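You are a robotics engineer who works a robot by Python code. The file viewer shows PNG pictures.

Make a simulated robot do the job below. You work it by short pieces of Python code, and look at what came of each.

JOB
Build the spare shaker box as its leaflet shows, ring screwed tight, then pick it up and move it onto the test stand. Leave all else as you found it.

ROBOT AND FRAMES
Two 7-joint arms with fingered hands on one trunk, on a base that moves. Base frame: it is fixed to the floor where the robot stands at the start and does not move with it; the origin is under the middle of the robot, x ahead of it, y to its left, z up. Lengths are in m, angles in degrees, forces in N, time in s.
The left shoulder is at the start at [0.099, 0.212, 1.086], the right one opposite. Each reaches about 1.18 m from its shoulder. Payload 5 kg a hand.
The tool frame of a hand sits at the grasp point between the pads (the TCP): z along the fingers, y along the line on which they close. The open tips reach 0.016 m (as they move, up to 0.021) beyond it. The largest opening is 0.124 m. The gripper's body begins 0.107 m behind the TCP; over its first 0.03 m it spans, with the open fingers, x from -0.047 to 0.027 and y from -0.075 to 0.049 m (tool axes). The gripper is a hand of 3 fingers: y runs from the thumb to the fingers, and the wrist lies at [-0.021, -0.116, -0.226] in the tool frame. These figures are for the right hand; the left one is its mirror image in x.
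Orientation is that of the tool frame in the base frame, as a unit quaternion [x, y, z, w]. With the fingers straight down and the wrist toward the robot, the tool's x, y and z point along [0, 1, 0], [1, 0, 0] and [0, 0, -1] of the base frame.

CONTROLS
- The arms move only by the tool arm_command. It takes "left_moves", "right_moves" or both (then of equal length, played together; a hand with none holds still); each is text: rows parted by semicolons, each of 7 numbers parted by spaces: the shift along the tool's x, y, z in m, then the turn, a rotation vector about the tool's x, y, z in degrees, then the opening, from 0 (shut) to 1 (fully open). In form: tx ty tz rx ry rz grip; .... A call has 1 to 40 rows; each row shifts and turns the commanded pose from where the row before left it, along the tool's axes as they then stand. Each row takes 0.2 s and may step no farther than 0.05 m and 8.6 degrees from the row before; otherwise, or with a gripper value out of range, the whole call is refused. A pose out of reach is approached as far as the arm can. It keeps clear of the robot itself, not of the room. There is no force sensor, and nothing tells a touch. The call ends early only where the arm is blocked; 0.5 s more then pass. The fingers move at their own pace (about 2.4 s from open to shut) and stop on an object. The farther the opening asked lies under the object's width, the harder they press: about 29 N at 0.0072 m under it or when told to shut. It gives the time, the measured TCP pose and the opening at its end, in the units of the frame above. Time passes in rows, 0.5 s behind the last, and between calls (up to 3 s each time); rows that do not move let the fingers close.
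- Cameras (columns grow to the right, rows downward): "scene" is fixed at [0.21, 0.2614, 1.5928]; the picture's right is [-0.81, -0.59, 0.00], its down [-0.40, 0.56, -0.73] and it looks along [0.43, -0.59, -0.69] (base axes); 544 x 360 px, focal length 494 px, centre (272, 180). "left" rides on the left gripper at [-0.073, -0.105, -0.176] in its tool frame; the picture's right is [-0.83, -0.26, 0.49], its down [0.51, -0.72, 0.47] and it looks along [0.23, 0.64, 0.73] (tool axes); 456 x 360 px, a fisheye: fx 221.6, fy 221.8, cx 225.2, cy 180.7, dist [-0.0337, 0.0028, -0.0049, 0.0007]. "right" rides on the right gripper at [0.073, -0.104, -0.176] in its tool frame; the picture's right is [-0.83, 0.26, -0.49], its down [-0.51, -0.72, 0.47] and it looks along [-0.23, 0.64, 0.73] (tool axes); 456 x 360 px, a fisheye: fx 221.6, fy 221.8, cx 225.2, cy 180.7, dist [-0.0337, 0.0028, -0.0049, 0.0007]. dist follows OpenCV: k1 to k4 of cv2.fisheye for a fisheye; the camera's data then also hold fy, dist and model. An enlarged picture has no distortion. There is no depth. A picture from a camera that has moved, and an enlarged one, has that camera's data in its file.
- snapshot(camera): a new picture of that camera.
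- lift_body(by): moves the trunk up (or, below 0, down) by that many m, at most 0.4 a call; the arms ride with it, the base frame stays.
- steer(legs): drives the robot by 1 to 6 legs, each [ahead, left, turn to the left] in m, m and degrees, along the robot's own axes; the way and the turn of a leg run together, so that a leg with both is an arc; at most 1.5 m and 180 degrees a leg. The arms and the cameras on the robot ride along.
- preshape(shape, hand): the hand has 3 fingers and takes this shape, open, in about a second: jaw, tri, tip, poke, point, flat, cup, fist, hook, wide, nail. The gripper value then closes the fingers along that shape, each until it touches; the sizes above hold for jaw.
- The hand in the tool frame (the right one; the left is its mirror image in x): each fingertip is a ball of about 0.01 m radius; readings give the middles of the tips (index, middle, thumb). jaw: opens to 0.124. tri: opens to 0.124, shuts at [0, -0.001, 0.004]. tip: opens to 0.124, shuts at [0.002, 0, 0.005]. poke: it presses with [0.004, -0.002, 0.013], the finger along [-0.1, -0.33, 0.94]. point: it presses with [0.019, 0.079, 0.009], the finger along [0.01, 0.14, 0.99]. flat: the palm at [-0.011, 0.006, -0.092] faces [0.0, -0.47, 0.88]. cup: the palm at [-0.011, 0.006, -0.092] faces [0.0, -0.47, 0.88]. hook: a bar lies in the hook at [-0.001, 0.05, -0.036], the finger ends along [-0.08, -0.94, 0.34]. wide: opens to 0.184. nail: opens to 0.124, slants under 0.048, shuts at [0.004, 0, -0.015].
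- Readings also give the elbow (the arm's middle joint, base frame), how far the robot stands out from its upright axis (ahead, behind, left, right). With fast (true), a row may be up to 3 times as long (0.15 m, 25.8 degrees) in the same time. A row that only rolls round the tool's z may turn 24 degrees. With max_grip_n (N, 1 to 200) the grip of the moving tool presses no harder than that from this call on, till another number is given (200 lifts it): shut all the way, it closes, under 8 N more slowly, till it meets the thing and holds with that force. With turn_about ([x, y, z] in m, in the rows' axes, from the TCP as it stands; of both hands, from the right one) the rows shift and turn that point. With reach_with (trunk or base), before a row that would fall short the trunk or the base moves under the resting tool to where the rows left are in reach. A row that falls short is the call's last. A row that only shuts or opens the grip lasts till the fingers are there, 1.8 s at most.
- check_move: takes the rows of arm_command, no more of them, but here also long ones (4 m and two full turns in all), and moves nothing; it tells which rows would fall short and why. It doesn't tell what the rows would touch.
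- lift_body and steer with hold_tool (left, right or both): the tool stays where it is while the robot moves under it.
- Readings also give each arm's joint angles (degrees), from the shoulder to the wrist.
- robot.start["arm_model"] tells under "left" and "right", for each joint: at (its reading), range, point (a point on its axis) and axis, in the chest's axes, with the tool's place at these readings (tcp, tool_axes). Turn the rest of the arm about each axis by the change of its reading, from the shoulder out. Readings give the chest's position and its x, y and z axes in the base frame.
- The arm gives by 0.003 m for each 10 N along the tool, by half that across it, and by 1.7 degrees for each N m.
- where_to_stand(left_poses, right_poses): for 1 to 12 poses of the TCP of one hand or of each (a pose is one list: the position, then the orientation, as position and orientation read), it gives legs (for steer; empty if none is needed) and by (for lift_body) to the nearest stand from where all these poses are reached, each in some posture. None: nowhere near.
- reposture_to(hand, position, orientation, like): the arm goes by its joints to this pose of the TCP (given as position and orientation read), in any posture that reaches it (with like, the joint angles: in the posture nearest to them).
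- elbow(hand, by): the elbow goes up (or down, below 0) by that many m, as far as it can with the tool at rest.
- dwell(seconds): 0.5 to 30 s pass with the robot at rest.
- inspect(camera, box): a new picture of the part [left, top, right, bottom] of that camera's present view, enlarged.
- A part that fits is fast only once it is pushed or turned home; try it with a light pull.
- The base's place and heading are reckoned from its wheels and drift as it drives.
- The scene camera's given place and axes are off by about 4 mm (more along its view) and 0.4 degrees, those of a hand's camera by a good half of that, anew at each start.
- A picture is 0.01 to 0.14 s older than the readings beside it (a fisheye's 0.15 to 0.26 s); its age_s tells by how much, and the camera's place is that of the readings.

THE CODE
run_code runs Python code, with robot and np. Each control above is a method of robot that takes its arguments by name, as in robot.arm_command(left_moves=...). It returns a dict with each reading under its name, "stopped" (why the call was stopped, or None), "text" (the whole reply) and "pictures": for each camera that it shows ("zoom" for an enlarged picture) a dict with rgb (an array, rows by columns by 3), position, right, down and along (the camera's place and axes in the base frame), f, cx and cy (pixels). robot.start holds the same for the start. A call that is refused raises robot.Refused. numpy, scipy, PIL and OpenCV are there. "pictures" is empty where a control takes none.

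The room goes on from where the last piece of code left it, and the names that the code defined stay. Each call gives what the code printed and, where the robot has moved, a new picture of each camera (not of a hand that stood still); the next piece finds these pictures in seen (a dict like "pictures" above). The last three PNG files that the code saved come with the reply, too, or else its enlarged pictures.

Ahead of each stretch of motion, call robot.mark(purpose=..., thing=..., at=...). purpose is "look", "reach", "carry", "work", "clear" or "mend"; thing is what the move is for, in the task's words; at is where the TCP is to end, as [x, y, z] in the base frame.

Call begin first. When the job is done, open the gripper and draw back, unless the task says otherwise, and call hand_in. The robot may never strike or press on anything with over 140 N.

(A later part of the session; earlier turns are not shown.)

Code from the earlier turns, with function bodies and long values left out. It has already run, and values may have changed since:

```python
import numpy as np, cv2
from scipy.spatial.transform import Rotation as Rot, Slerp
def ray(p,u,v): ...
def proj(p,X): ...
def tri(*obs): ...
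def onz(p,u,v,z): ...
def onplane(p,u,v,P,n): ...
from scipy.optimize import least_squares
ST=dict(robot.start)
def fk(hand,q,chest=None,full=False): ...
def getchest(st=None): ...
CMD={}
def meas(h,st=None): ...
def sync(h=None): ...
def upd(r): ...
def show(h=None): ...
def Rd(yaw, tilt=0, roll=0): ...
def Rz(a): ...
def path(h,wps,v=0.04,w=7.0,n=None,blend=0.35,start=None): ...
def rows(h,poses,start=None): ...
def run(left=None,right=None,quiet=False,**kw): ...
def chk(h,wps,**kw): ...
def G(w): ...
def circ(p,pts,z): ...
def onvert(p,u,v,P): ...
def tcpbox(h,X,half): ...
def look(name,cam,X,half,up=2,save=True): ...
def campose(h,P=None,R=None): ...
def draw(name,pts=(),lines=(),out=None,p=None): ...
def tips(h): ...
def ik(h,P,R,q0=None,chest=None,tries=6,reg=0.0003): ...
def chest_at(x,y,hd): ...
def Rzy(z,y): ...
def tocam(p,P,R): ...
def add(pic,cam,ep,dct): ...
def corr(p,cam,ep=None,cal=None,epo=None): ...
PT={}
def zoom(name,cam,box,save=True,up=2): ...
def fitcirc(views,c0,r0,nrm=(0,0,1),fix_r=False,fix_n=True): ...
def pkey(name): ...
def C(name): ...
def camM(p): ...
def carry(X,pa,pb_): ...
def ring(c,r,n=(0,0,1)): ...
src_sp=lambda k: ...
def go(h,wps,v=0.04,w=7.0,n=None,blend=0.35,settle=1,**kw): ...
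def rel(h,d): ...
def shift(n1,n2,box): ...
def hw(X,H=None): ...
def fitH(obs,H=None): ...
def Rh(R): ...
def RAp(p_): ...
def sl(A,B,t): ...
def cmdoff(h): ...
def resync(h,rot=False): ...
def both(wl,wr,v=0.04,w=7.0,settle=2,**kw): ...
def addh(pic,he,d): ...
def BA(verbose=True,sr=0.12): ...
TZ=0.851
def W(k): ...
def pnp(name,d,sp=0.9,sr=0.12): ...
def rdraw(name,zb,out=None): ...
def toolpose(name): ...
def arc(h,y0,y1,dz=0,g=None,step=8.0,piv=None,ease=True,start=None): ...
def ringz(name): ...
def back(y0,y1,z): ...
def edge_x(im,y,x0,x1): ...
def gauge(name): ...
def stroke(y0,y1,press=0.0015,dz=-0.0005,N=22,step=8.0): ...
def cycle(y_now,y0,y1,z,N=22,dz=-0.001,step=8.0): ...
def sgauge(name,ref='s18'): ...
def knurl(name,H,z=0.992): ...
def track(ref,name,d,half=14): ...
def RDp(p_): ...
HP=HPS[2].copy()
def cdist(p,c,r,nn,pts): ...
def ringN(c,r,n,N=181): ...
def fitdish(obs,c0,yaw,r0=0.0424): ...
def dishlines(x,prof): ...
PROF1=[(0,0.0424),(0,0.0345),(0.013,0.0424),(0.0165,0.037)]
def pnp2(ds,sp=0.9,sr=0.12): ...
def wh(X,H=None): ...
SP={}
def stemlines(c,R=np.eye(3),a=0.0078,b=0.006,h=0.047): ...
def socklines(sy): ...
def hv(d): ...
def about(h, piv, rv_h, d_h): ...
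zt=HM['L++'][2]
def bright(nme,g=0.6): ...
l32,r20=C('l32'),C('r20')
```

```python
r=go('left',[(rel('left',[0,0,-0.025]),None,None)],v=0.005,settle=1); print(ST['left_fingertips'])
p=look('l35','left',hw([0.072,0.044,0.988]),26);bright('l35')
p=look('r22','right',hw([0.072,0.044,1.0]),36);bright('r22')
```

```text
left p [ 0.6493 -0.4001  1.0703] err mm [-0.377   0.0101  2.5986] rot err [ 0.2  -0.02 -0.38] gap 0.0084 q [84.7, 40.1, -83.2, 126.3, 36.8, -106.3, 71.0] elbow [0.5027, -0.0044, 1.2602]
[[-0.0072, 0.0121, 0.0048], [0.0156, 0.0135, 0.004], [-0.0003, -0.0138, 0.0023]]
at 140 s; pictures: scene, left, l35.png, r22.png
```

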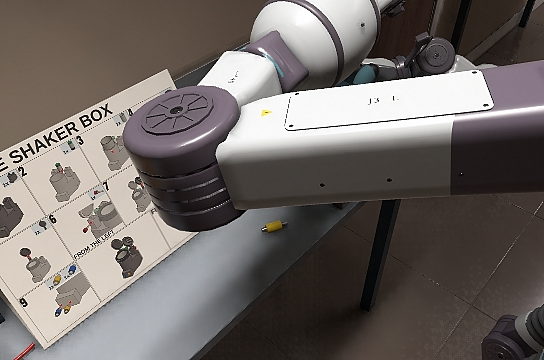

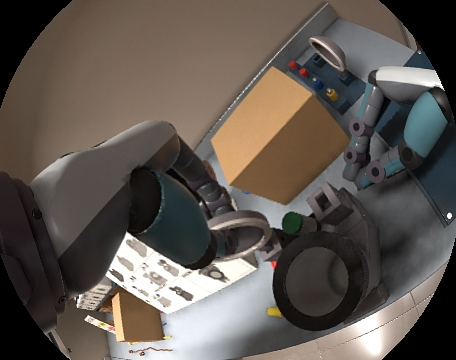

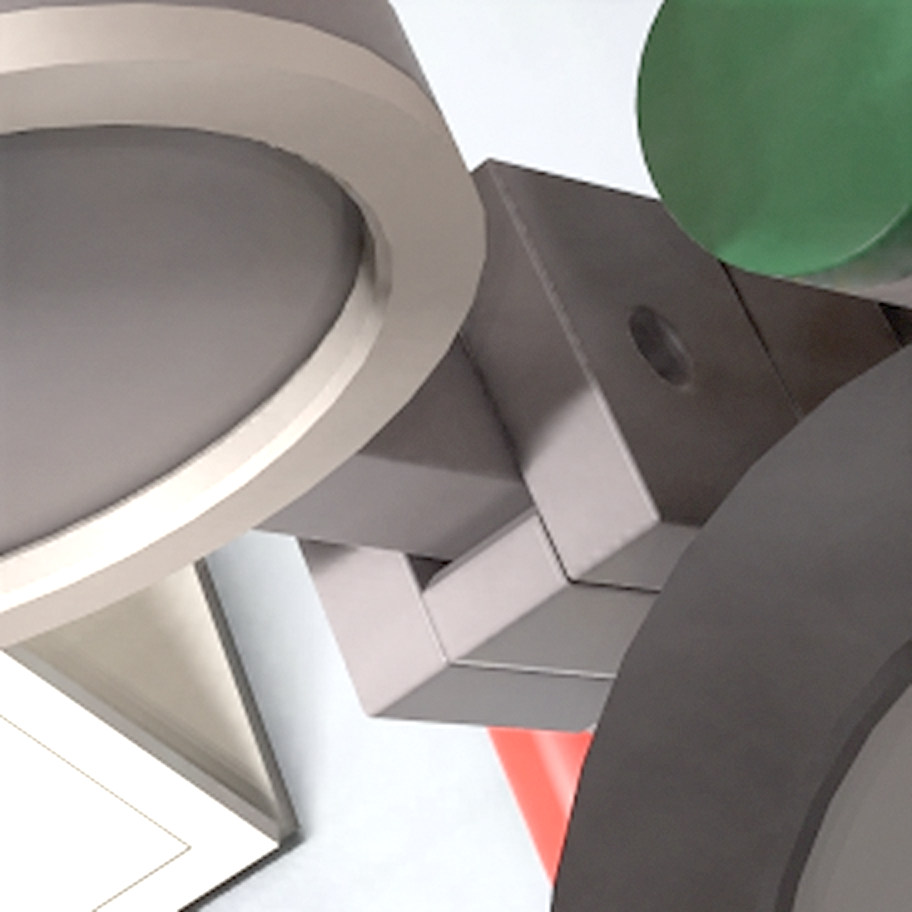

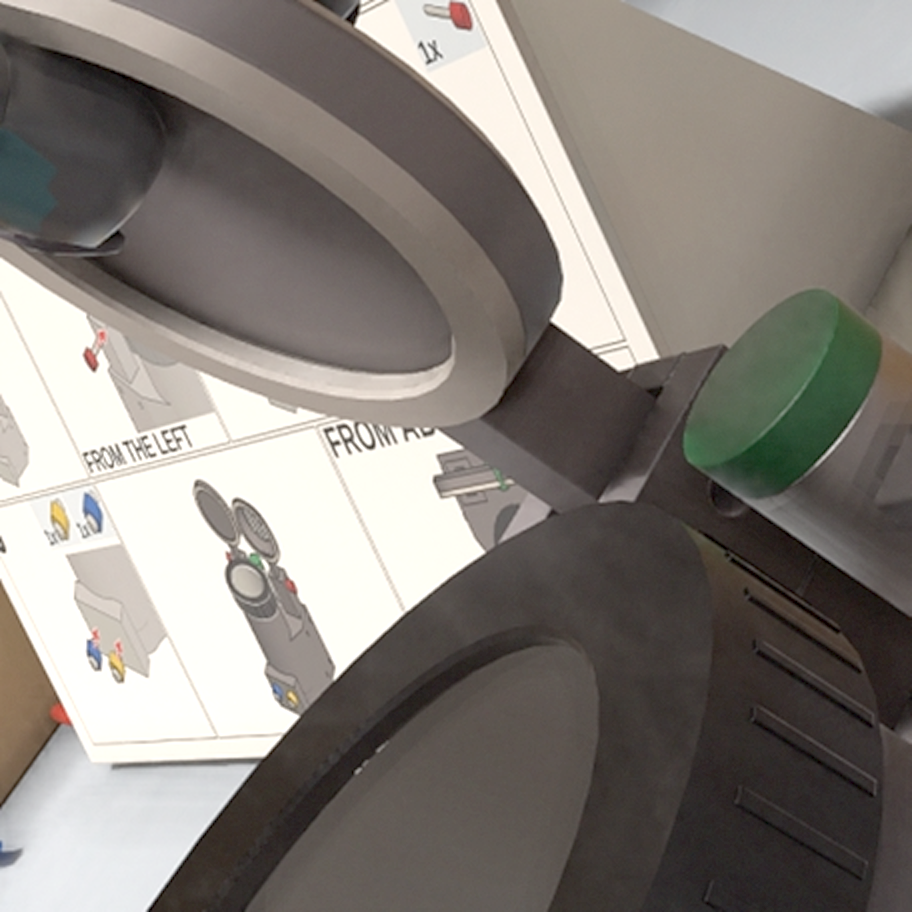

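```python
def armclear(h,q=None,extra=None):
    q=ST[h+'_joint angles'] if q is None else q
    P,R,pt=fk(h,q,full=True); A,B=pt[4],pt[5]; L_=np.linalg.norm(B-A); u=(B-A)/L_
    sph=[(pt[3],0.075)]+[(B-u*d,rr) for d,rr in ((0,0.055),(0.05,0.05),(0.1,0.065),(0.15,0.075),(0.2,0.072),(0.25,0.06),(0.3,0.055),(0.36,0.055))]+[(pt[1]+(pt[3]-pt[1])*t,0.06) for t in (0.4,0.6,0.8)]
    ob={'dishL':ringN(hw([0.074,0.044,1.048]),0.043,hv([1,0,0]),25),'dishR':ringN(hw([0.078,-0.044,1.048]),0.043,hv([1,0,0]),25),
        'leaf':np.array([[0.837+0.1*t,-0.276+t,1.116] for t in np.arange(0,0.45,0.02)]+[[0.69+0.147*t,-0.258-0.018*t,0.851+0.265*t] for t in np.arange(0,1,0.1)]),
        'box':np.array([[x,y,1.005] for x in np.arange(0.745,0.875,0.02) for y in np.arange(-0.57,-0.38,0.02)])}
    return {k:round(min(np.linalg.norm(v-c,axis=1).min()-rr for c,rr in sph),3) for k,v in ob.items()}
print(armclear('left'))
PIN1=PT['pin1'].copy(); Rpin=Rd(-76)
c=CMD['left']; st=dict(c); st['g']=G(0.03)
wl=[(c['p']-c['R'][:,2]*0.055,None,G(0.04)),([0.78,-0.50,1.12],Rd(-45),G(0.05)),(PIN1+[-0.01,0.005,0.135],Rpin,G(0.06))]
pl=[(c['p']+[0,0,0.002],c['R'],G(0.03))]+path('left',wl,start=st,v=0.035)
print(robot.check_move(left_moves=rows('left',pl+path('left',[(PIN1,Rpin,None)],start=dict(p=pl[-1][0],R=pl[-1][1],g=0.3))))['text'])
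q,_,_,el=ik('left',PIN1,Rpin,tries=2); print(q,el,armclear('left',q))
```

```text
{'dishL': np.float64(0.162), 'dishR': np.float64(0.176), 'leaf': np.float64(0.274), 'box': np.float64(0.285)}
every row is in reach
left fingertips at the last pose, as now bent (base frame): [[0.917, -0.634, 0.894], [0.94, -0.629, 0.895], [0.918, -0.606, 0.896]]
[ 76.4184   5.9554 -63.8876  39.1284  84.6935 -58.4057 -49.7279] [ 0.539  -0.2738  1.1827] {'dishL': np.float64(0.023), 'dishR': np.float64(0.064), 'leaf': np.float64(0.071), 'box': np.float64(0.058)}
at 140 s; pictures: scene
```

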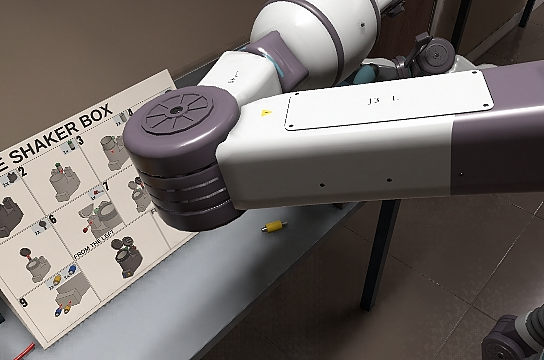

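```python
robot.mark(purpose='reach',thing='red pin for the left socket',at=list(PIN1))
r=run(left=pl,max_grip_n=15); print(armclear('left'))
r=upd(robot.preshape(shape='tri',hand='left')); CMD['left']['g']=1.0; print(ST['left_fingertips'],ST['left_finger_gap'])
print(resync('left'))
p=look('l36','left',PIN1,45)
p=look('r23','right',hw([0.072,0.02,1.02]),60)
```

```text
left p [ 0.9112 -0.615   1.0352] err mm [-0.4721 -0.2424  0.7658] rot err [ 0.23  0.03 -0.22] gap 0.0585 q [84.9, 12.8, -70.9, 53.2, 90.0, -62.5, -37.4] elbow [0.5605, -0.2188, 1.2482]
{'dishL': np.float64(0.121), 'dishR': np.float64(0.149), 'leaf': np.float64(0.104), 'box': np.float64(0.172)}
[[-0.0123, 0.0708, 0.0035], [0.0129, 0.0711, 0.0045], [0.0003, -0.0724, 0.0022]] 0.1232
[-0.  -0.7 -1.3]
at 145 s; pictures: scene, left, l36.png, r23.png
```

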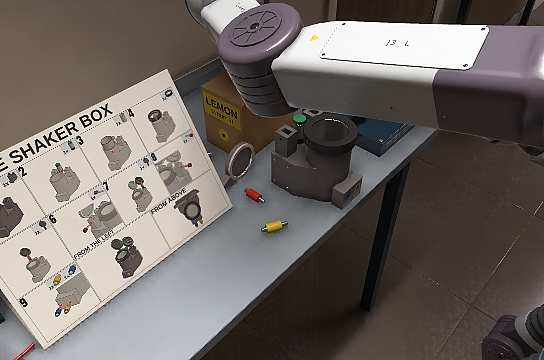

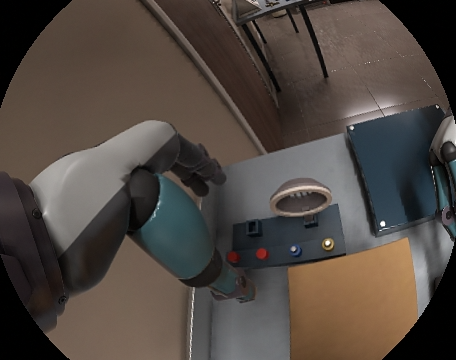

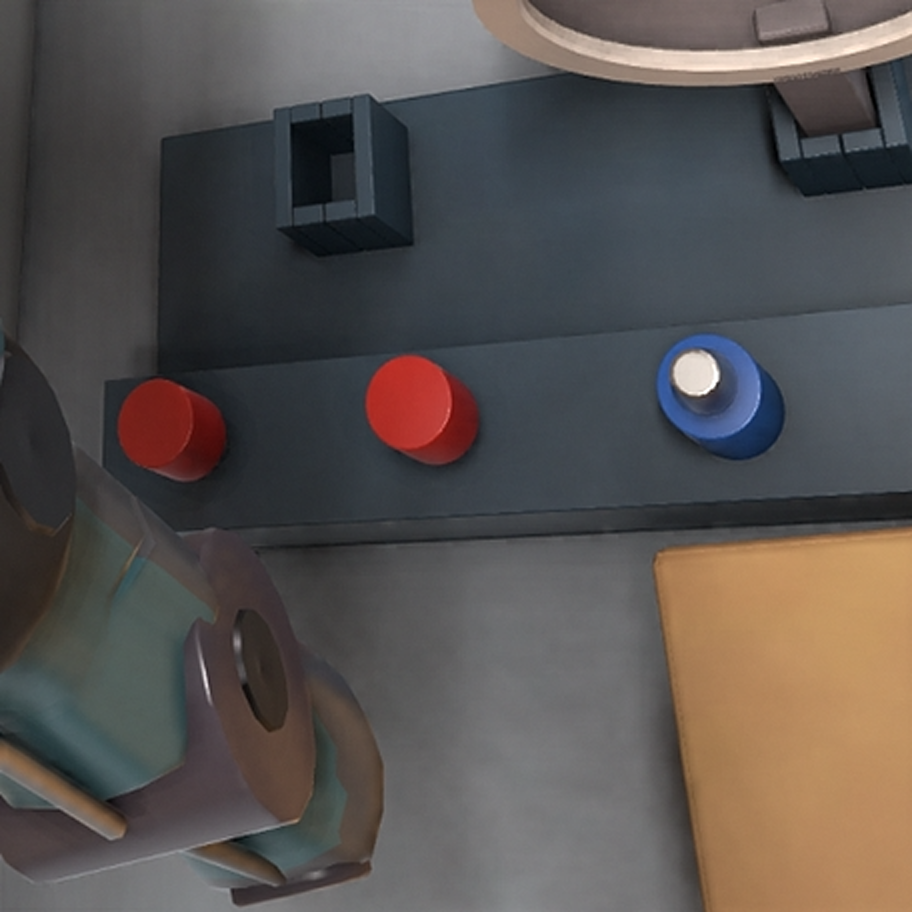

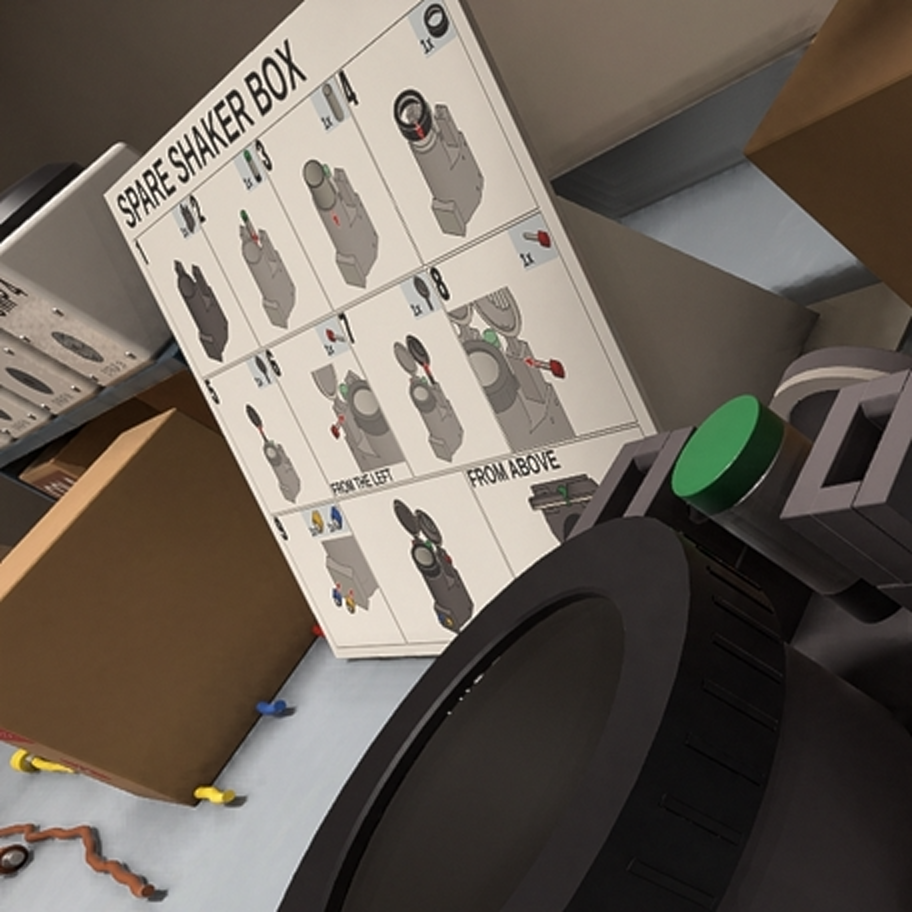

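```python
r=upd(robot.dwell(seconds=1.0))
p=zoom('s27','scene',[195,120,315,220]);bright('s27',0.75)
p=zoom('s28','scene',[215,135,275,195]);bright('s28',0.7)
```

```text
at 146 s; pictures: scene, left, s27.png, s28.png
```

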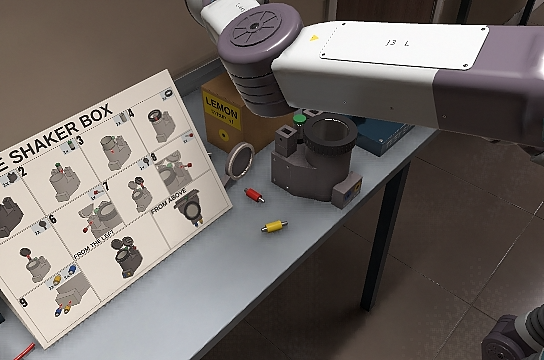

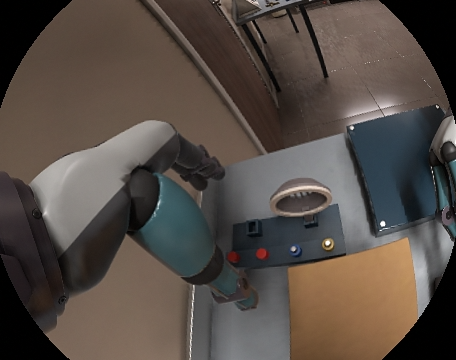

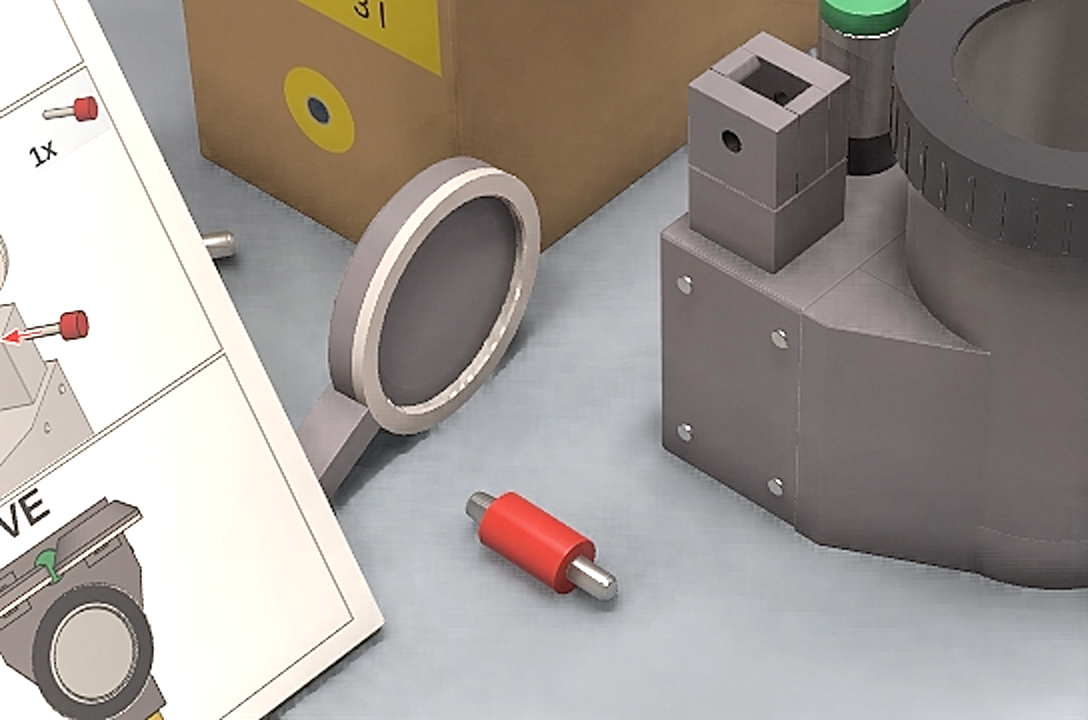

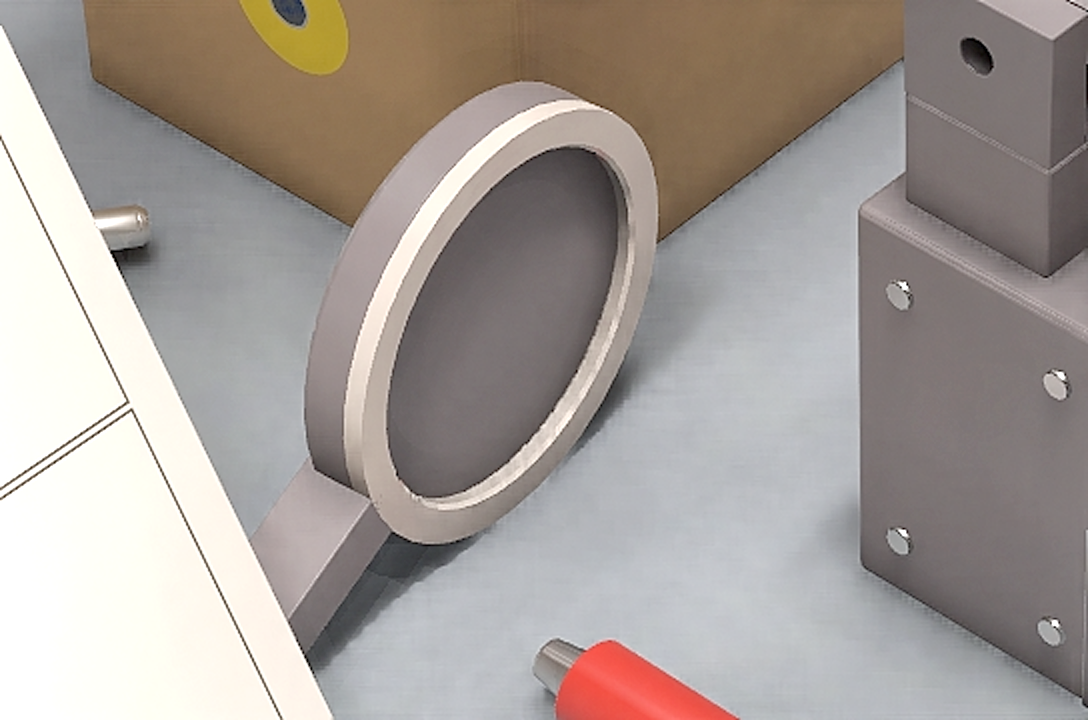

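```python
s27,s28=C('s27'),C('s28')
print('leaf',proj(s27,PT['leafBR']),(384,628),'lemon',proj(s27,PT['lemon']),(317,109),'red plug',onz(s27,536,540,0.86),onz(C('a'),287,660,0.86))
Hn,e=fitH([(s27,{'L++':(688,83),'L+-':(762,31),'L--':(851,77),'L-+':(778,128),'holeL':(731,140),'sc1':(684,284),'sc2':(780,338),'sc3':(684,432),'sc4':(776,486)})]); print(Hn,HP,e)
outer=[(575,108),(640,140),(659,220),(630,350),(550,470),(470,537),(420,544),(375,510),(362,430),(390,305),(460,190),(520,130)]
inner=[(575,144),(625,175),(637,240),(610,340),(540,445),(445,510),(400,490),(385,420),(415,300),(480,200)]
def fd(obs,c0,yaw):
    def f_(x):
        nn=Rz(x[3])@[np.cos(np.radians(x[4])),0,np.sin(np.radians(x[4]))]
        return np.r_[np.concatenate([cdist(p,x[:3]/1000-nn*d,r_,nn,pts) for p,d,r_,pts in obs]),(x[2]-(TZ+0.0424)*1000)*3,x[4]/1]
    s_=least_squares(f_,np.r_[np.array(c0)*1000,yaw,0],loss='soft_l1',f_scale=2); print(s_.x.round(2),s_.fun.round(1)); return s_.x
xf=fd([(s28,0,0.0424,outer),(s28,0,0.0345,inner)],[0.72,-0.325,0.893],170)
nf=Rz(xf[3])@[1,0,0]; cf=xf[:3]/1000
A_=onplane(s28,372,500,cf-nf*0.001,nf); B_=onplane(s28,291,620,cf-nf*0.001,nf); sd=(B_-A_)/np.linalg.norm(B_-A_); print(A_,B_,sd,np.degrees(np.arccos(-sd[2])),'tip',cf-nf*0.009+sd*0.0875)
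draw('s28',[],dishlines(xf,PROF1),'o1',s28)
```

```text
leaf [382.6913 623.9363] (384, 628) lemon [318.4235 109.3056] (317, 109) red plug [ 0.67  -0.307  0.86 ] [ 0.6692 -0.306   0.86  ]
[ 0.5683 -0.4247 -5.0814] [ 0.5704 -0.4242 -5.6066] [ 0.3  0.5  0.3  0.4 -1.2 -1.1 -1.   2.4  0.4  0.5  1.1 -0.3 -0.6 -0.9  0.6 -0.6  0.4 -0.7]
[ 728.41 -344.98  893.47  179.38   -0.47] [-1.1 -4.3 -0.8  2.1 -2.6  1.  -0.5 -1.8 -3.3 -0.9 -2.1  0.8  3.4  3.7  4.   0.5 -4.   5.1  7.3  2.9  1.7  1.7  0.2 -0.5]
[ 0.7298 -0.306   0.8804] [ 0.7301 -0.2829  0.8691] [ 0.0097  0.8986 -0.4386] 63.9861425812437 tip [ 0.7383 -0.2665  0.8551]
at 146 s; pictures: o1.png
```

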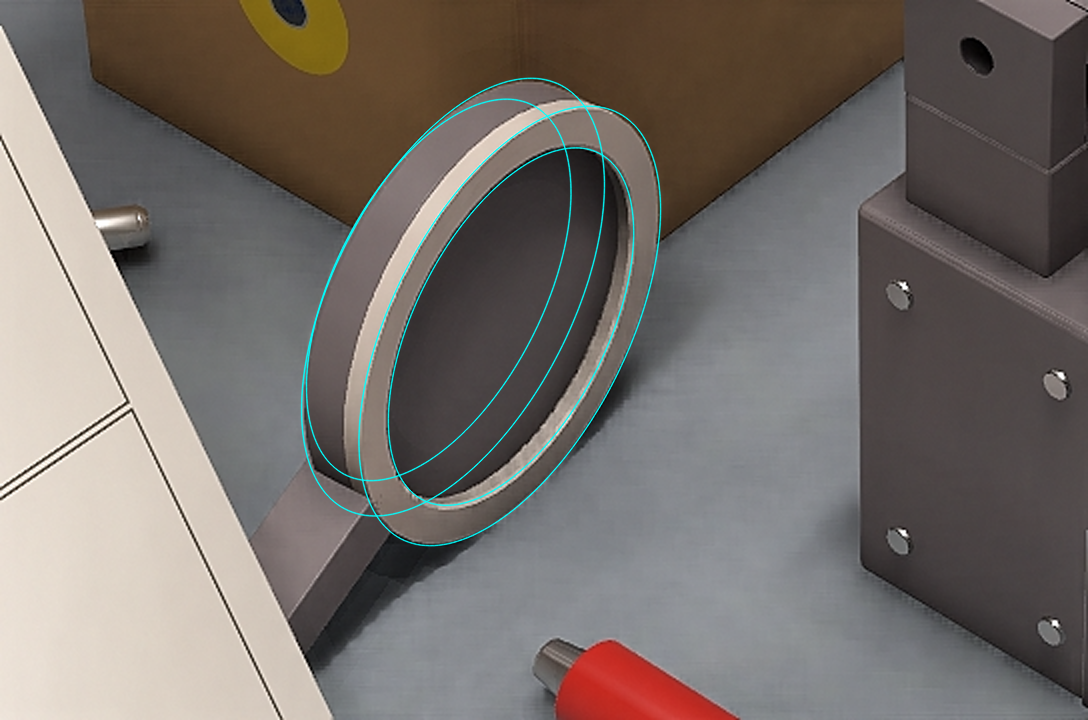

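```python
HP=Hn.copy()
Rf=Rd(-0.6,0,8)
if Rf[1,2]<0: Rf=Rd(-0.6,0,-8)
TF=cf-nf*0.0098+np.array([0,0.012,0.0135]); print(TF,Rf[:,2])
robot.mark(purpose='mend',thing='plain dish that fell on the table: pick it up again',at=list(TF))
r=upd(robot.preshape(shape='jaw',hand='left')); CMD['left']['g']=1.0
wl=[([0.80,-0.47,1.10],Rd(-35),0.6),(TF-Rf[:,2]*0.15,Rf,G(0.042)),(TF-Rf[:,2]*0.085,Rf,G(0.042))]
chk('left',wl+[(TF,Rf,None)])
r=go('left',wl,v=0.035,settle=2); print(armclear('left'),resync('left'))
p=look('l37','left',cf+[0,0.02,0],70); draw('l37',tips('left'),dishlines(xf,PROF1),'l37',C('l37'))
```

```text
[ 0.7382 -0.3331  0.907 ] [ 0.0015  0.1392 -0.9903]
every row is in reach
left fingertips at the last pose, as now bent (base frame): [[0.81, -0.34, 0.903], [0.81, -0.316, 0.905], [0.667, -0.331, 0.906]]
left p [ 0.7385 -0.3463  0.9922] err mm [ 0.4133 -1.3814  1.0562] rot err [ 0.03 -0.02 -0.21] gap 0.0468 q [78.3, 48.2, -81.5, 114.6, 35.8, -83.8, 70.8] elbow [0.4525, 0.0557, 1.2425]
{'dishL': np.float64(0.078), 'dishR': np.float64(0.113), 'leaf': np.float64(0.194), 'box': np.float64(0.193)} [0.7 1.1 1.5]
at 150 s; pictures: scene, left, l37.png
```

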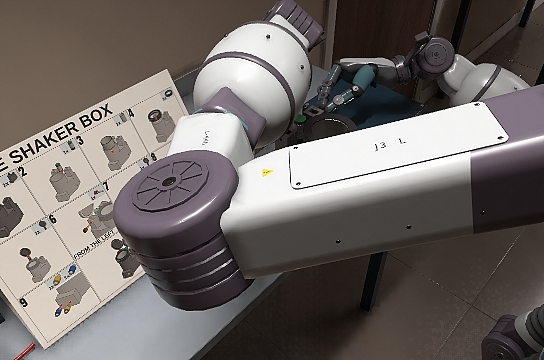

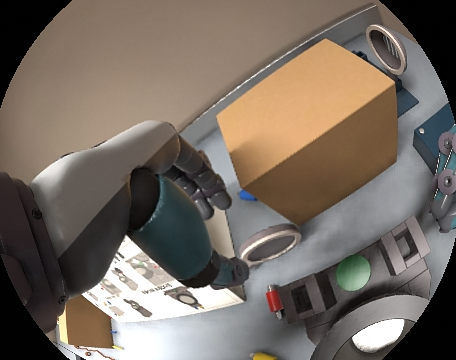

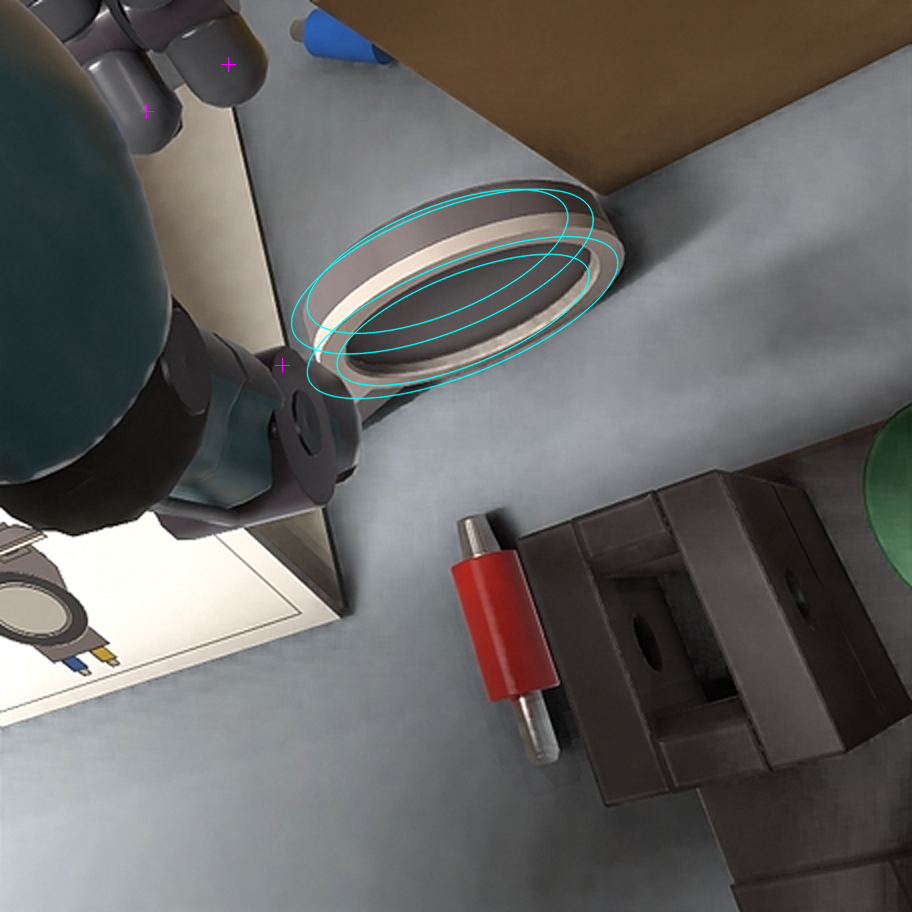

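```python
l37=C('l37')
o37=[(624,255),(600,292),(540,335),(450,372),(370,389),(330,380)]; i37=[(600,262),(570,305),(480,352),(380,376),(346,355),(400,303),(500,258)]
xf2=fd([(s28,0,0.0420,outer),(s28,0,0.0345,inner),(l37,0,0.0420,o37),(l37,0,0.0345,i37),(l37,0.004,0.0420,[(330,305),(400,255),(480,222),(560,212)])],cf,179)
nf=Rz(xf2[3])@[1,0,0]; cf=xf2[:3]/1000
Rf=Rz(xf2[3]-180+0.6)@Rf
TF=cf-nf*0.0098+np.array([0,0.012,0.0135]); print(TF)
r=go('left',[(TF-Rf[:,2]*0.04,Rf,G(0.04)),(TF,Rf,G(0.034))],v=0.018,settle=1)
c=CMD['left']
r=run(left=[(c['p'],c['R'],0.0)]*2,max_grip_n=22); print(ST['left_fingertips'])
p=look('l38','left',cf+[0,0.02,0],70); draw('l38',tips('left'),dishlines(xf2,PROF1),'l38',C('l38'))
p=zoom('s29','scene',[195,120,315,220])
```

```text
[ 730.45 -347.25  890.96  179.16   -0.22] [ 0.8 -1.7  0.7  3.  -1.4  3.5  3.   0.8 -2.6 -1.1 -2.2  1.4  3.3  4.2  4.2  0.5 -3.8  6.3  7.9  2.3  0.4  0.5  0.7 -1.6 -1.4 -1.8  1.7  0.4  4.3 -0.1 -3.
  1.3 -0.2 -7.8 -6.1  4.1  4.2  4.5  0.6 -7.3 -0.2]
[ 0.7402 -0.3354  0.9045]
left p [ 0.7403 -0.3344  0.9049] err mm [0.0533 0.995  0.441 ] rot err [0.2  0.14 0.04] gap 0.0344 q [73.1, 47.7, -85.1, 110.2, 29.1, -77.2, 73.3] elbow [0.4421, 0.0542, 1.2085]
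left p [ 0.7401 -0.3344  0.9049] err mm [-0.1467  0.995   0.441 ] rot err [ 0.03 -0.02  0.03] gap 0.0069 q [73.1, 47.7, -85.1, 110.3, 29.1, -77.1, 73.3] elbow [0.4421, 0.0542, 1.2085]
[[-0.0081, 0.0122, 0.0057], [0.0149, 0.0114, 0.0046], [-0.0004, -0.0132, 0.0027]]
at 154 s; pictures: scene, left, l38.png, s29.png
```

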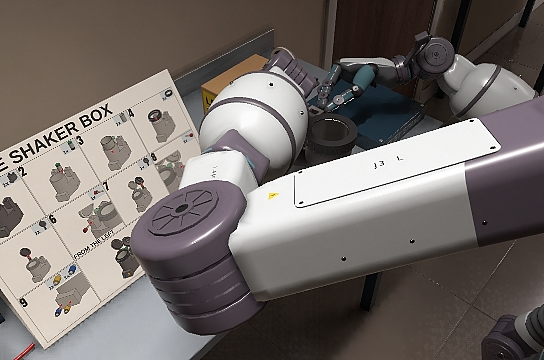

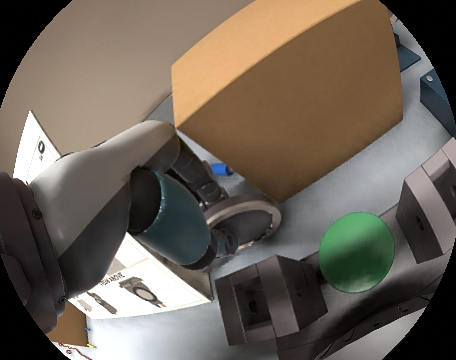

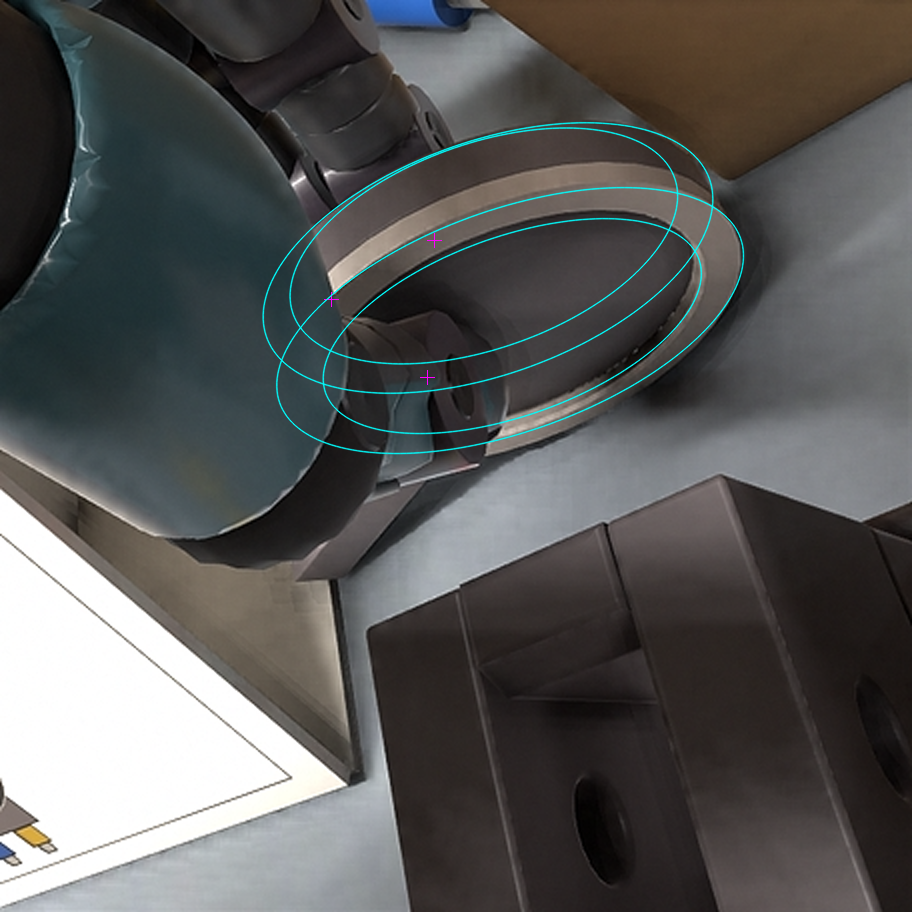

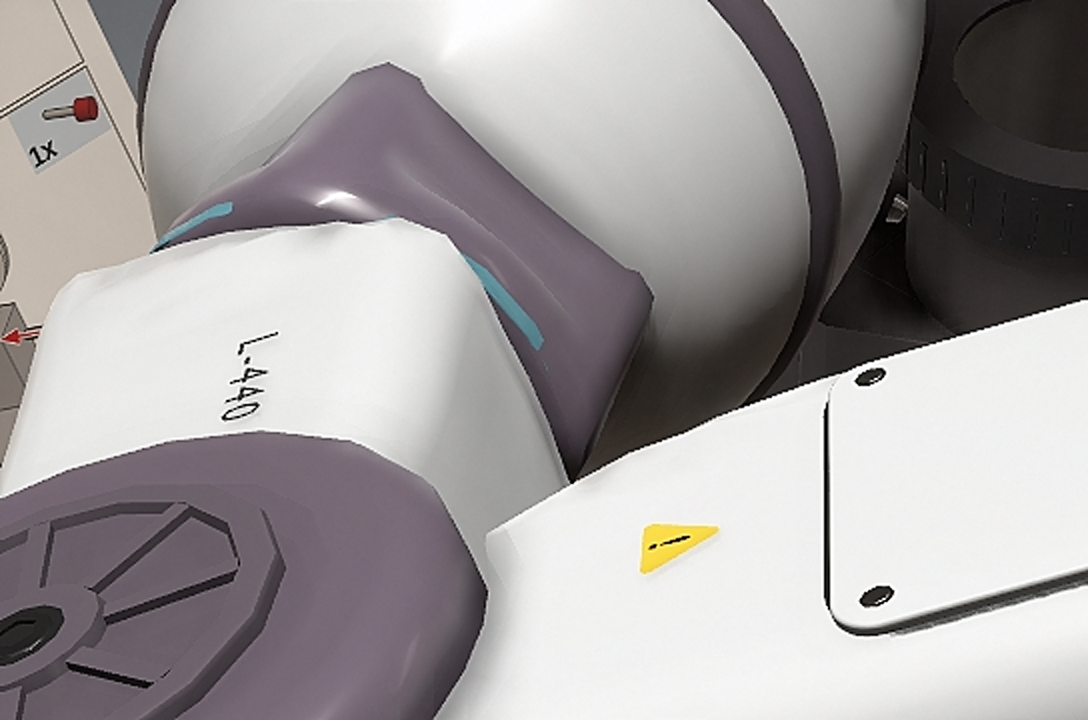

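```python
c=CMD['left']; up=-(sd-nf*(sd@nf)); up/=np.linalg.norm(up)
DC=c['R'].T@(cf-c['p']); DN=c['R'].T@nf; DU=c['R'].T@up; STEM=DC-DN*0.009-DU*0.0875
def frame(n_,u_): return np.stack([n_,u_,np.cross(n_,u_)],1)
Rpl=frame(hv([-1,0,0]),np.array([0,0,1.]))@frame(DN,DU).T
T=hw([0.074,0.0442,0.998])-Rpl@STEM; print(T,Rpl)
wl=[(c['p']-c['R'][:,2]*0.135+[-0.002,-0.002,0],None,None),([0.695,-0.365,1.125],sl(c['R'],Rpl,0.55),None),(T+[0.003,0,0.022],sl(c['R'],Rpl,0.97),None),(T,Rpl,None)]
for P,R,g in path('left',wl,v=0.025,w=6)[::2]: print(P.round(3),(P+R@STEM).round(3),wh(P+R@STEM).round(3))
chk('left',wl+[(T-[0,0,0.04],None,None)])
```

```text
[ 0.6481 -0.3699  1.0806] [[ 0.0495  0.9961 -0.0734]
 [ 0.5572 -0.0886 -0.8256]
 [-0.8289 -0.     -0.5594]]
[ 0.74  -0.337  0.916] [ 0.74  -0.271  0.864] [0.158 0.169 0.864]
[ 0.739 -0.344  0.962] [ 0.74  -0.278  0.91 ] [0.158 0.162 0.91 ]
[ 0.738 -0.352  1.011] [ 0.738 -0.285  0.96 ] [0.157 0.154 0.96 ]
[ 0.73  -0.357  1.052] [ 0.73  -0.296  0.993] [0.15  0.142 0.993]
[ 0.716 -0.361  1.083] [ 0.716 -0.313  1.013] [0.138 0.124 1.013]
[ 0.701 -0.364  1.111] [ 0.701 -0.332  1.033] [0.124 0.104 1.033]
[ 0.683 -0.366  1.119] [ 0.683 -0.352  1.035] [0.107 0.082 1.035]
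[ 0.663 -0.369  1.109] [ 0.662 -0.372  1.024] [0.089 0.061 1.024]
[ 0.649 -0.37   1.089] [ 0.647 -0.386  1.007] [0.075 0.045 1.007]
every row is in reach
left fingertips at the last pose, as now bent (base frame): [[0.659, -0.38, 1.044], [0.661, -0.366, 1.025], [0.634, -0.371, 1.038]]
at 154 s; pictures: scene
```

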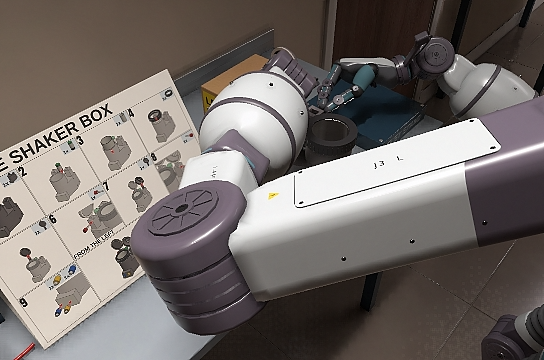

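```python
robot.mark(purpose='mend',thing='plain dish back into the left socket',at=list(T-[0,0,0.038]))
r=go('left',wl,v=0.025,w=6,settle=2); print(resync('left'),ST['left_fingertips'])
p=look('l39','left',hw([0.072,0.035,0.995]),34);bright('l39')
p=look('r24','right',hw([0.072,0.03,1.005]),40);bright('r24')
p=look('s30','scene',hw([0.072,0.044,1.0]),30);bright('s30')
```

```text
left p [ 0.6479 -0.3694  1.0788] err mm [-0.1933  0.5422 -1.8379] rot err [ 0.2  -0.24 -0.02] gap 0.0068 q [57.6, 72.3, -66.0, 124.5, 58.6, -19.8, 80.4] elbow [0.2836, 0.1861, 1.2565]
[-0.  -0.  -0.7] [[-0.0081, 0.0122, 0.0057], [0.0149, 0.0114, 0.0046], [-0.0004, -0.0132, 0.0027]]
at 158 s; pictures: scene, left, l39.png, r24.png, s30.png
```

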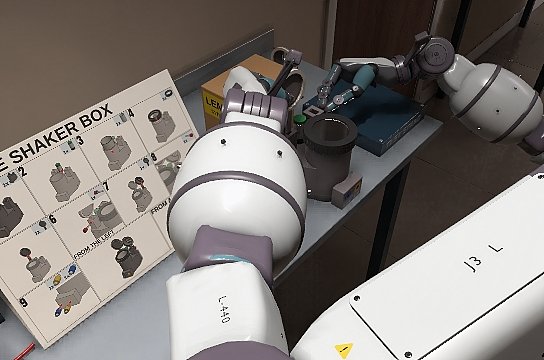

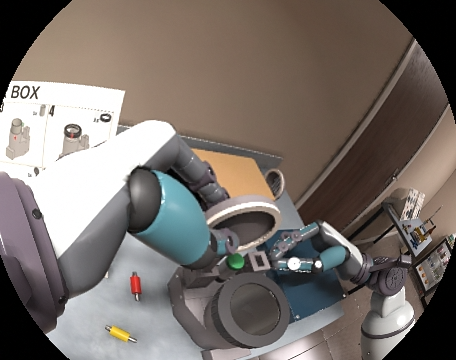

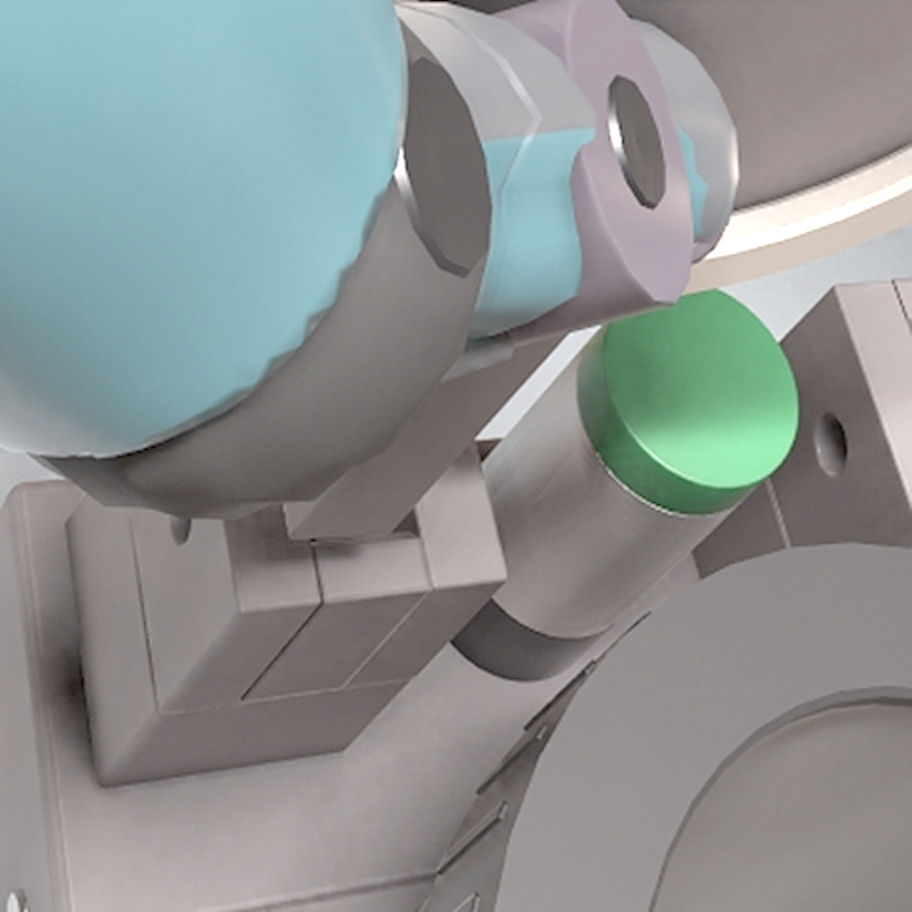

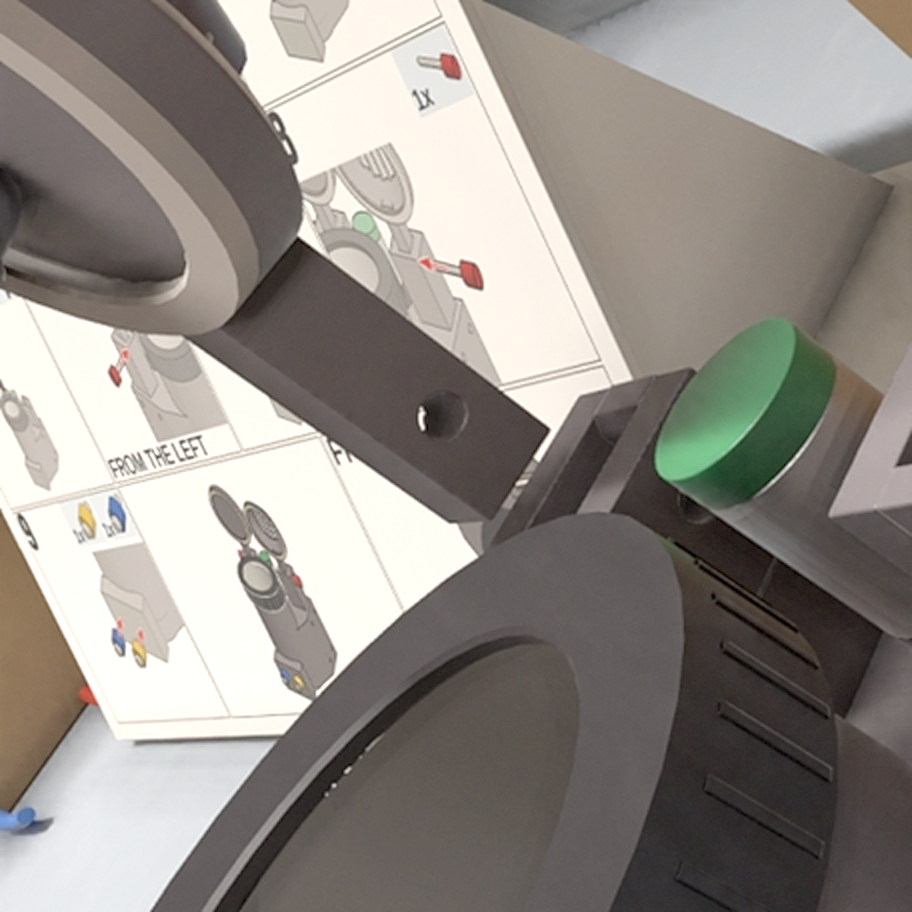

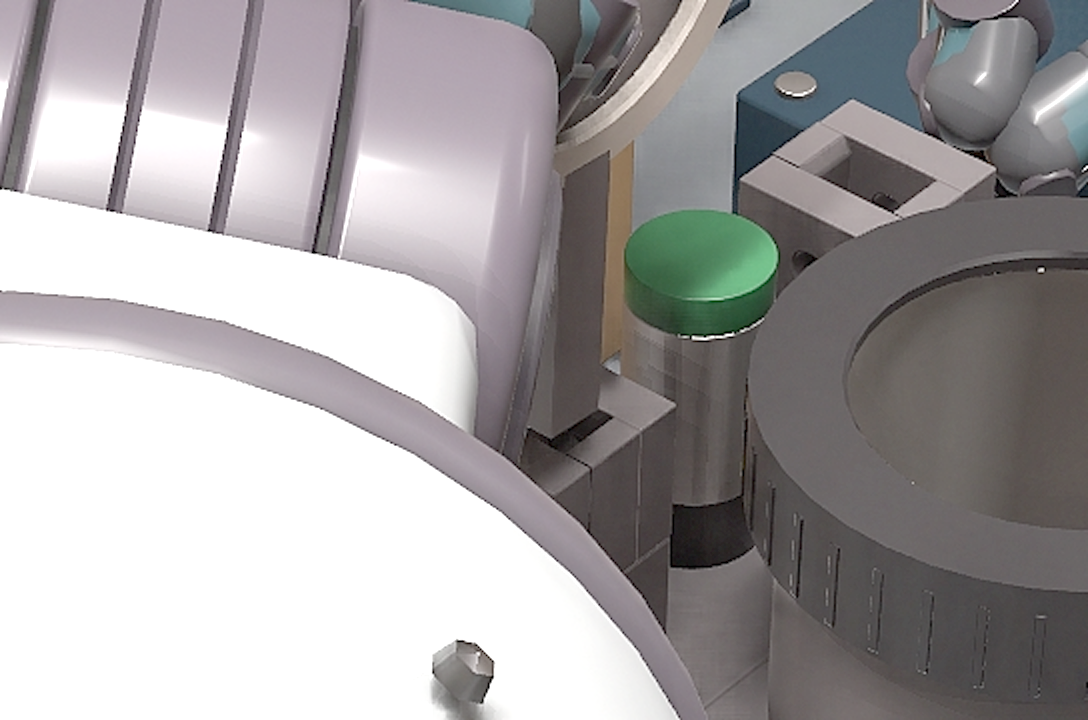

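```python
HP,e=fitH([(C('s30'),{'L--':(678,404),'Lseam':(640,431),'R++':(740,178),'R+-':(853,98),'R--':(996,168)}),(s27,{'L++':(688,83),'L+-':(762,31),'L--':(851,77),'L-+':(778,128),'holeL':(731,140),'sc1':(684,284),'sc2':(780,338),'sc3':(684,432),'sc4':(776,486)})]); print(HP,e)
pnp2({'l39':{'L-+':(240,613),'L--':(507,583),'L+-':(476,441),'Lseam':(432,591),'R++':(835,286),'holeRi':(830,444),'Lbot':(103,785)}},sp=1.5,sr=0.2)
pnp2({'r24':{'L+-':(692,369),'L++':(582,396),'Lseam2':(652,377),'R-+':(831,513)}},sp=1.5)
def ldist(p,A,B,q):
    a_,b_=proj(p,np.array([A,B])); e=b_-a_; return (e[0]*(q[1]-a_[1])-e[1]*(q[0]-a_[0]))/np.linalg.norm(e)
def fitstem(obs,c0,a=0.0078,b=0.0058,rot0=None):
    def loc(x,v): return hw(x[:3]/1000+Rot.from_rotvec(np.radians(x[3:6])).apply(v))
    sg={'-':-1,'+':1}
    def f_(x):
        out=[]
        for p,d in obs:
            for k,uv in d:
                if k=='hole': out+=list(proj(p,loc(x,[0,-b,0.0154]))-uv)
                elif k=='holeP': out+=list(proj(p,loc(x,[0,b,0.0154]))-uv)
                elif k[0]=='e': out.append(ldist(p,loc(x,[sg[k[1]]*a,sg[k[2]]*b,0]),loc(x,[sg[k[1]]*a,sg[k[2]]*b,0.05]),uv))
                else: out+=list(proj(p,loc(x,[sg[k[0]]*a,sg[k[1]]*b,0]))-uv)
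        return np.r_[out,x[3:6]/(2 if rot0 is None else 0.5)]
    s_=least_squares(f_,np.r_[np.array(c0)*1000,0,0,0],loss='soft_l1',f_scale=2); print(s_.x.round(2),s_.fun[:-3].round(1)); return s_.x
xs=fitstem([(C('l39'),[('-+',(290,539)),('--',(390,535)),('e--',(570,333)),('e--',(480,434)),('e-+',(320,502))]),
 (C('r24'),[('--',(491,518)),('-+',(450,521)),('+-',(549,429)),('hole',(443,414)),('e--',(222,328)),('e+-',(298,239)),('e-+',(190,337))]),
 (C('s30'),[('-+',(553,438)),('--',(598,407)),('e--',(609,152)),('e-+',(565,180))])],[0.074,0.044,0.997])
```

```text
[ 0.568  -0.4243 -5.3172] [-2.5 -1.   1.5 -3.3  1.3 -0.2 -0.5  1.5 -1.2  1.2  0.7  0.7  1.   0.8 -0.8 -0.5 -0.9  2.9  0.6  0.8  1.3 -0.1 -0.7 -0.4  0.8 -0.4  0.3 -0.2]
['l39'] [ 0.1  -1.69 -1.17 -0.17 -0.1  -0.07] [   1.5    0.9   -1.    -1.9  -33.4 -125.4    1.2    0.1    0.4    2.6    0.7    0.4    0.     1.1]
['r24'] [ 0.47  0.47 -0.59  0.04  0.01  0.03] [-2.2 -0.3 -0.7 -0.6  4.2  0.   0.2  0.8]
[ 69.29  50.67 995.51   2.81   1.35  -2.01] [-1.3  4.5 -1.6  3.5 -1.3 -1.2 -2.9  0.4 -0.6  1.  -0.3  2.2 -2.4 -1.8 -1.5 -0.4 -2.1  2.2 -2.9 -4.2 -0.5 -2.6  0.9  5.7]
at 158 s; pictures: none, as the robot has not moved
```

```python
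pnp2({'l39':{'L-+':(240,613),'L--':(507,583),'Lseam':(432,591),'R++':(835,286),'holeRi':(830,444),'Lbot':(103,785)}},sp=1.5,sr=0.2)
xs=fitstem([(C('l39'),[('-+',(290,539)),('--',(390,535)),('e--',(570,333)),('e--',(480,434)),('e-+',(320,502))]),
 (C('r24'),[('--',(491,518)),('-+',(450,521)),('+-',(549,429)),('hole',(443,414)),('e--',(222,328)),('e+-',(298,239)),('e-+',(190,337))]),
 (C('s30'),[('-+',(553,438)),('--',(598,407)),('e--',(609,152)),('e-+',(565,180))])],[0.074,0.044,0.997])
tg=np.array([0.074,0.0442,zt+0.003])
P,R=about('left',hw(xs[:3]/1000),-xs[3:6]*[1,1,0.6],tg-xs[:3]/1000)
r=go('left',[(P+[0,0,0.003],R,None),(P,R,None)],n=4,settle=3)
p=look('l40','left',hw([0.072,0.04,0.99]),26);bright('l40')
p=look('r25','right',hw([0.072,0.04,1.0]),32);bright('r25')
p=look('s31','scene',hw([0.072,0.044,1.0]),22);bright('s31')
```

```text
['l39'] [ 0.11 -1.37 -0.79 -0.15 -0.08 -0.03] [ 0.7  0.5 -1.4 -2.5  0.7 -0.5  0.2  1.5  0.6 -0.6 -0.9  1.3]
[ 69.27  50.61 995.53   2.86   1.33  -1.99] [-1.4  4.1 -1.6  3.  -1.  -0.9 -2.5  0.5 -0.5  0.9 -0.3  2.2 -2.4 -1.8 -1.5 -0.4 -2.2  2.2 -2.5 -4.4 -0.1 -2.7  0.3  5.1]
left p [ 0.6507 -0.3728  1.0733] err mm [ 0.3098 -0.4901 -0.9832] rot err [ 0.2   0.21 -0.19] gap 0.0067 q [54.1, 71.6, -64.1, 123.8, 54.0, -16.5, 84.4] elbow [0.2829, 0.1841, 1.2469]
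at 160 s; pictures: scene, left, l40.png, r25.png, s31.png
```

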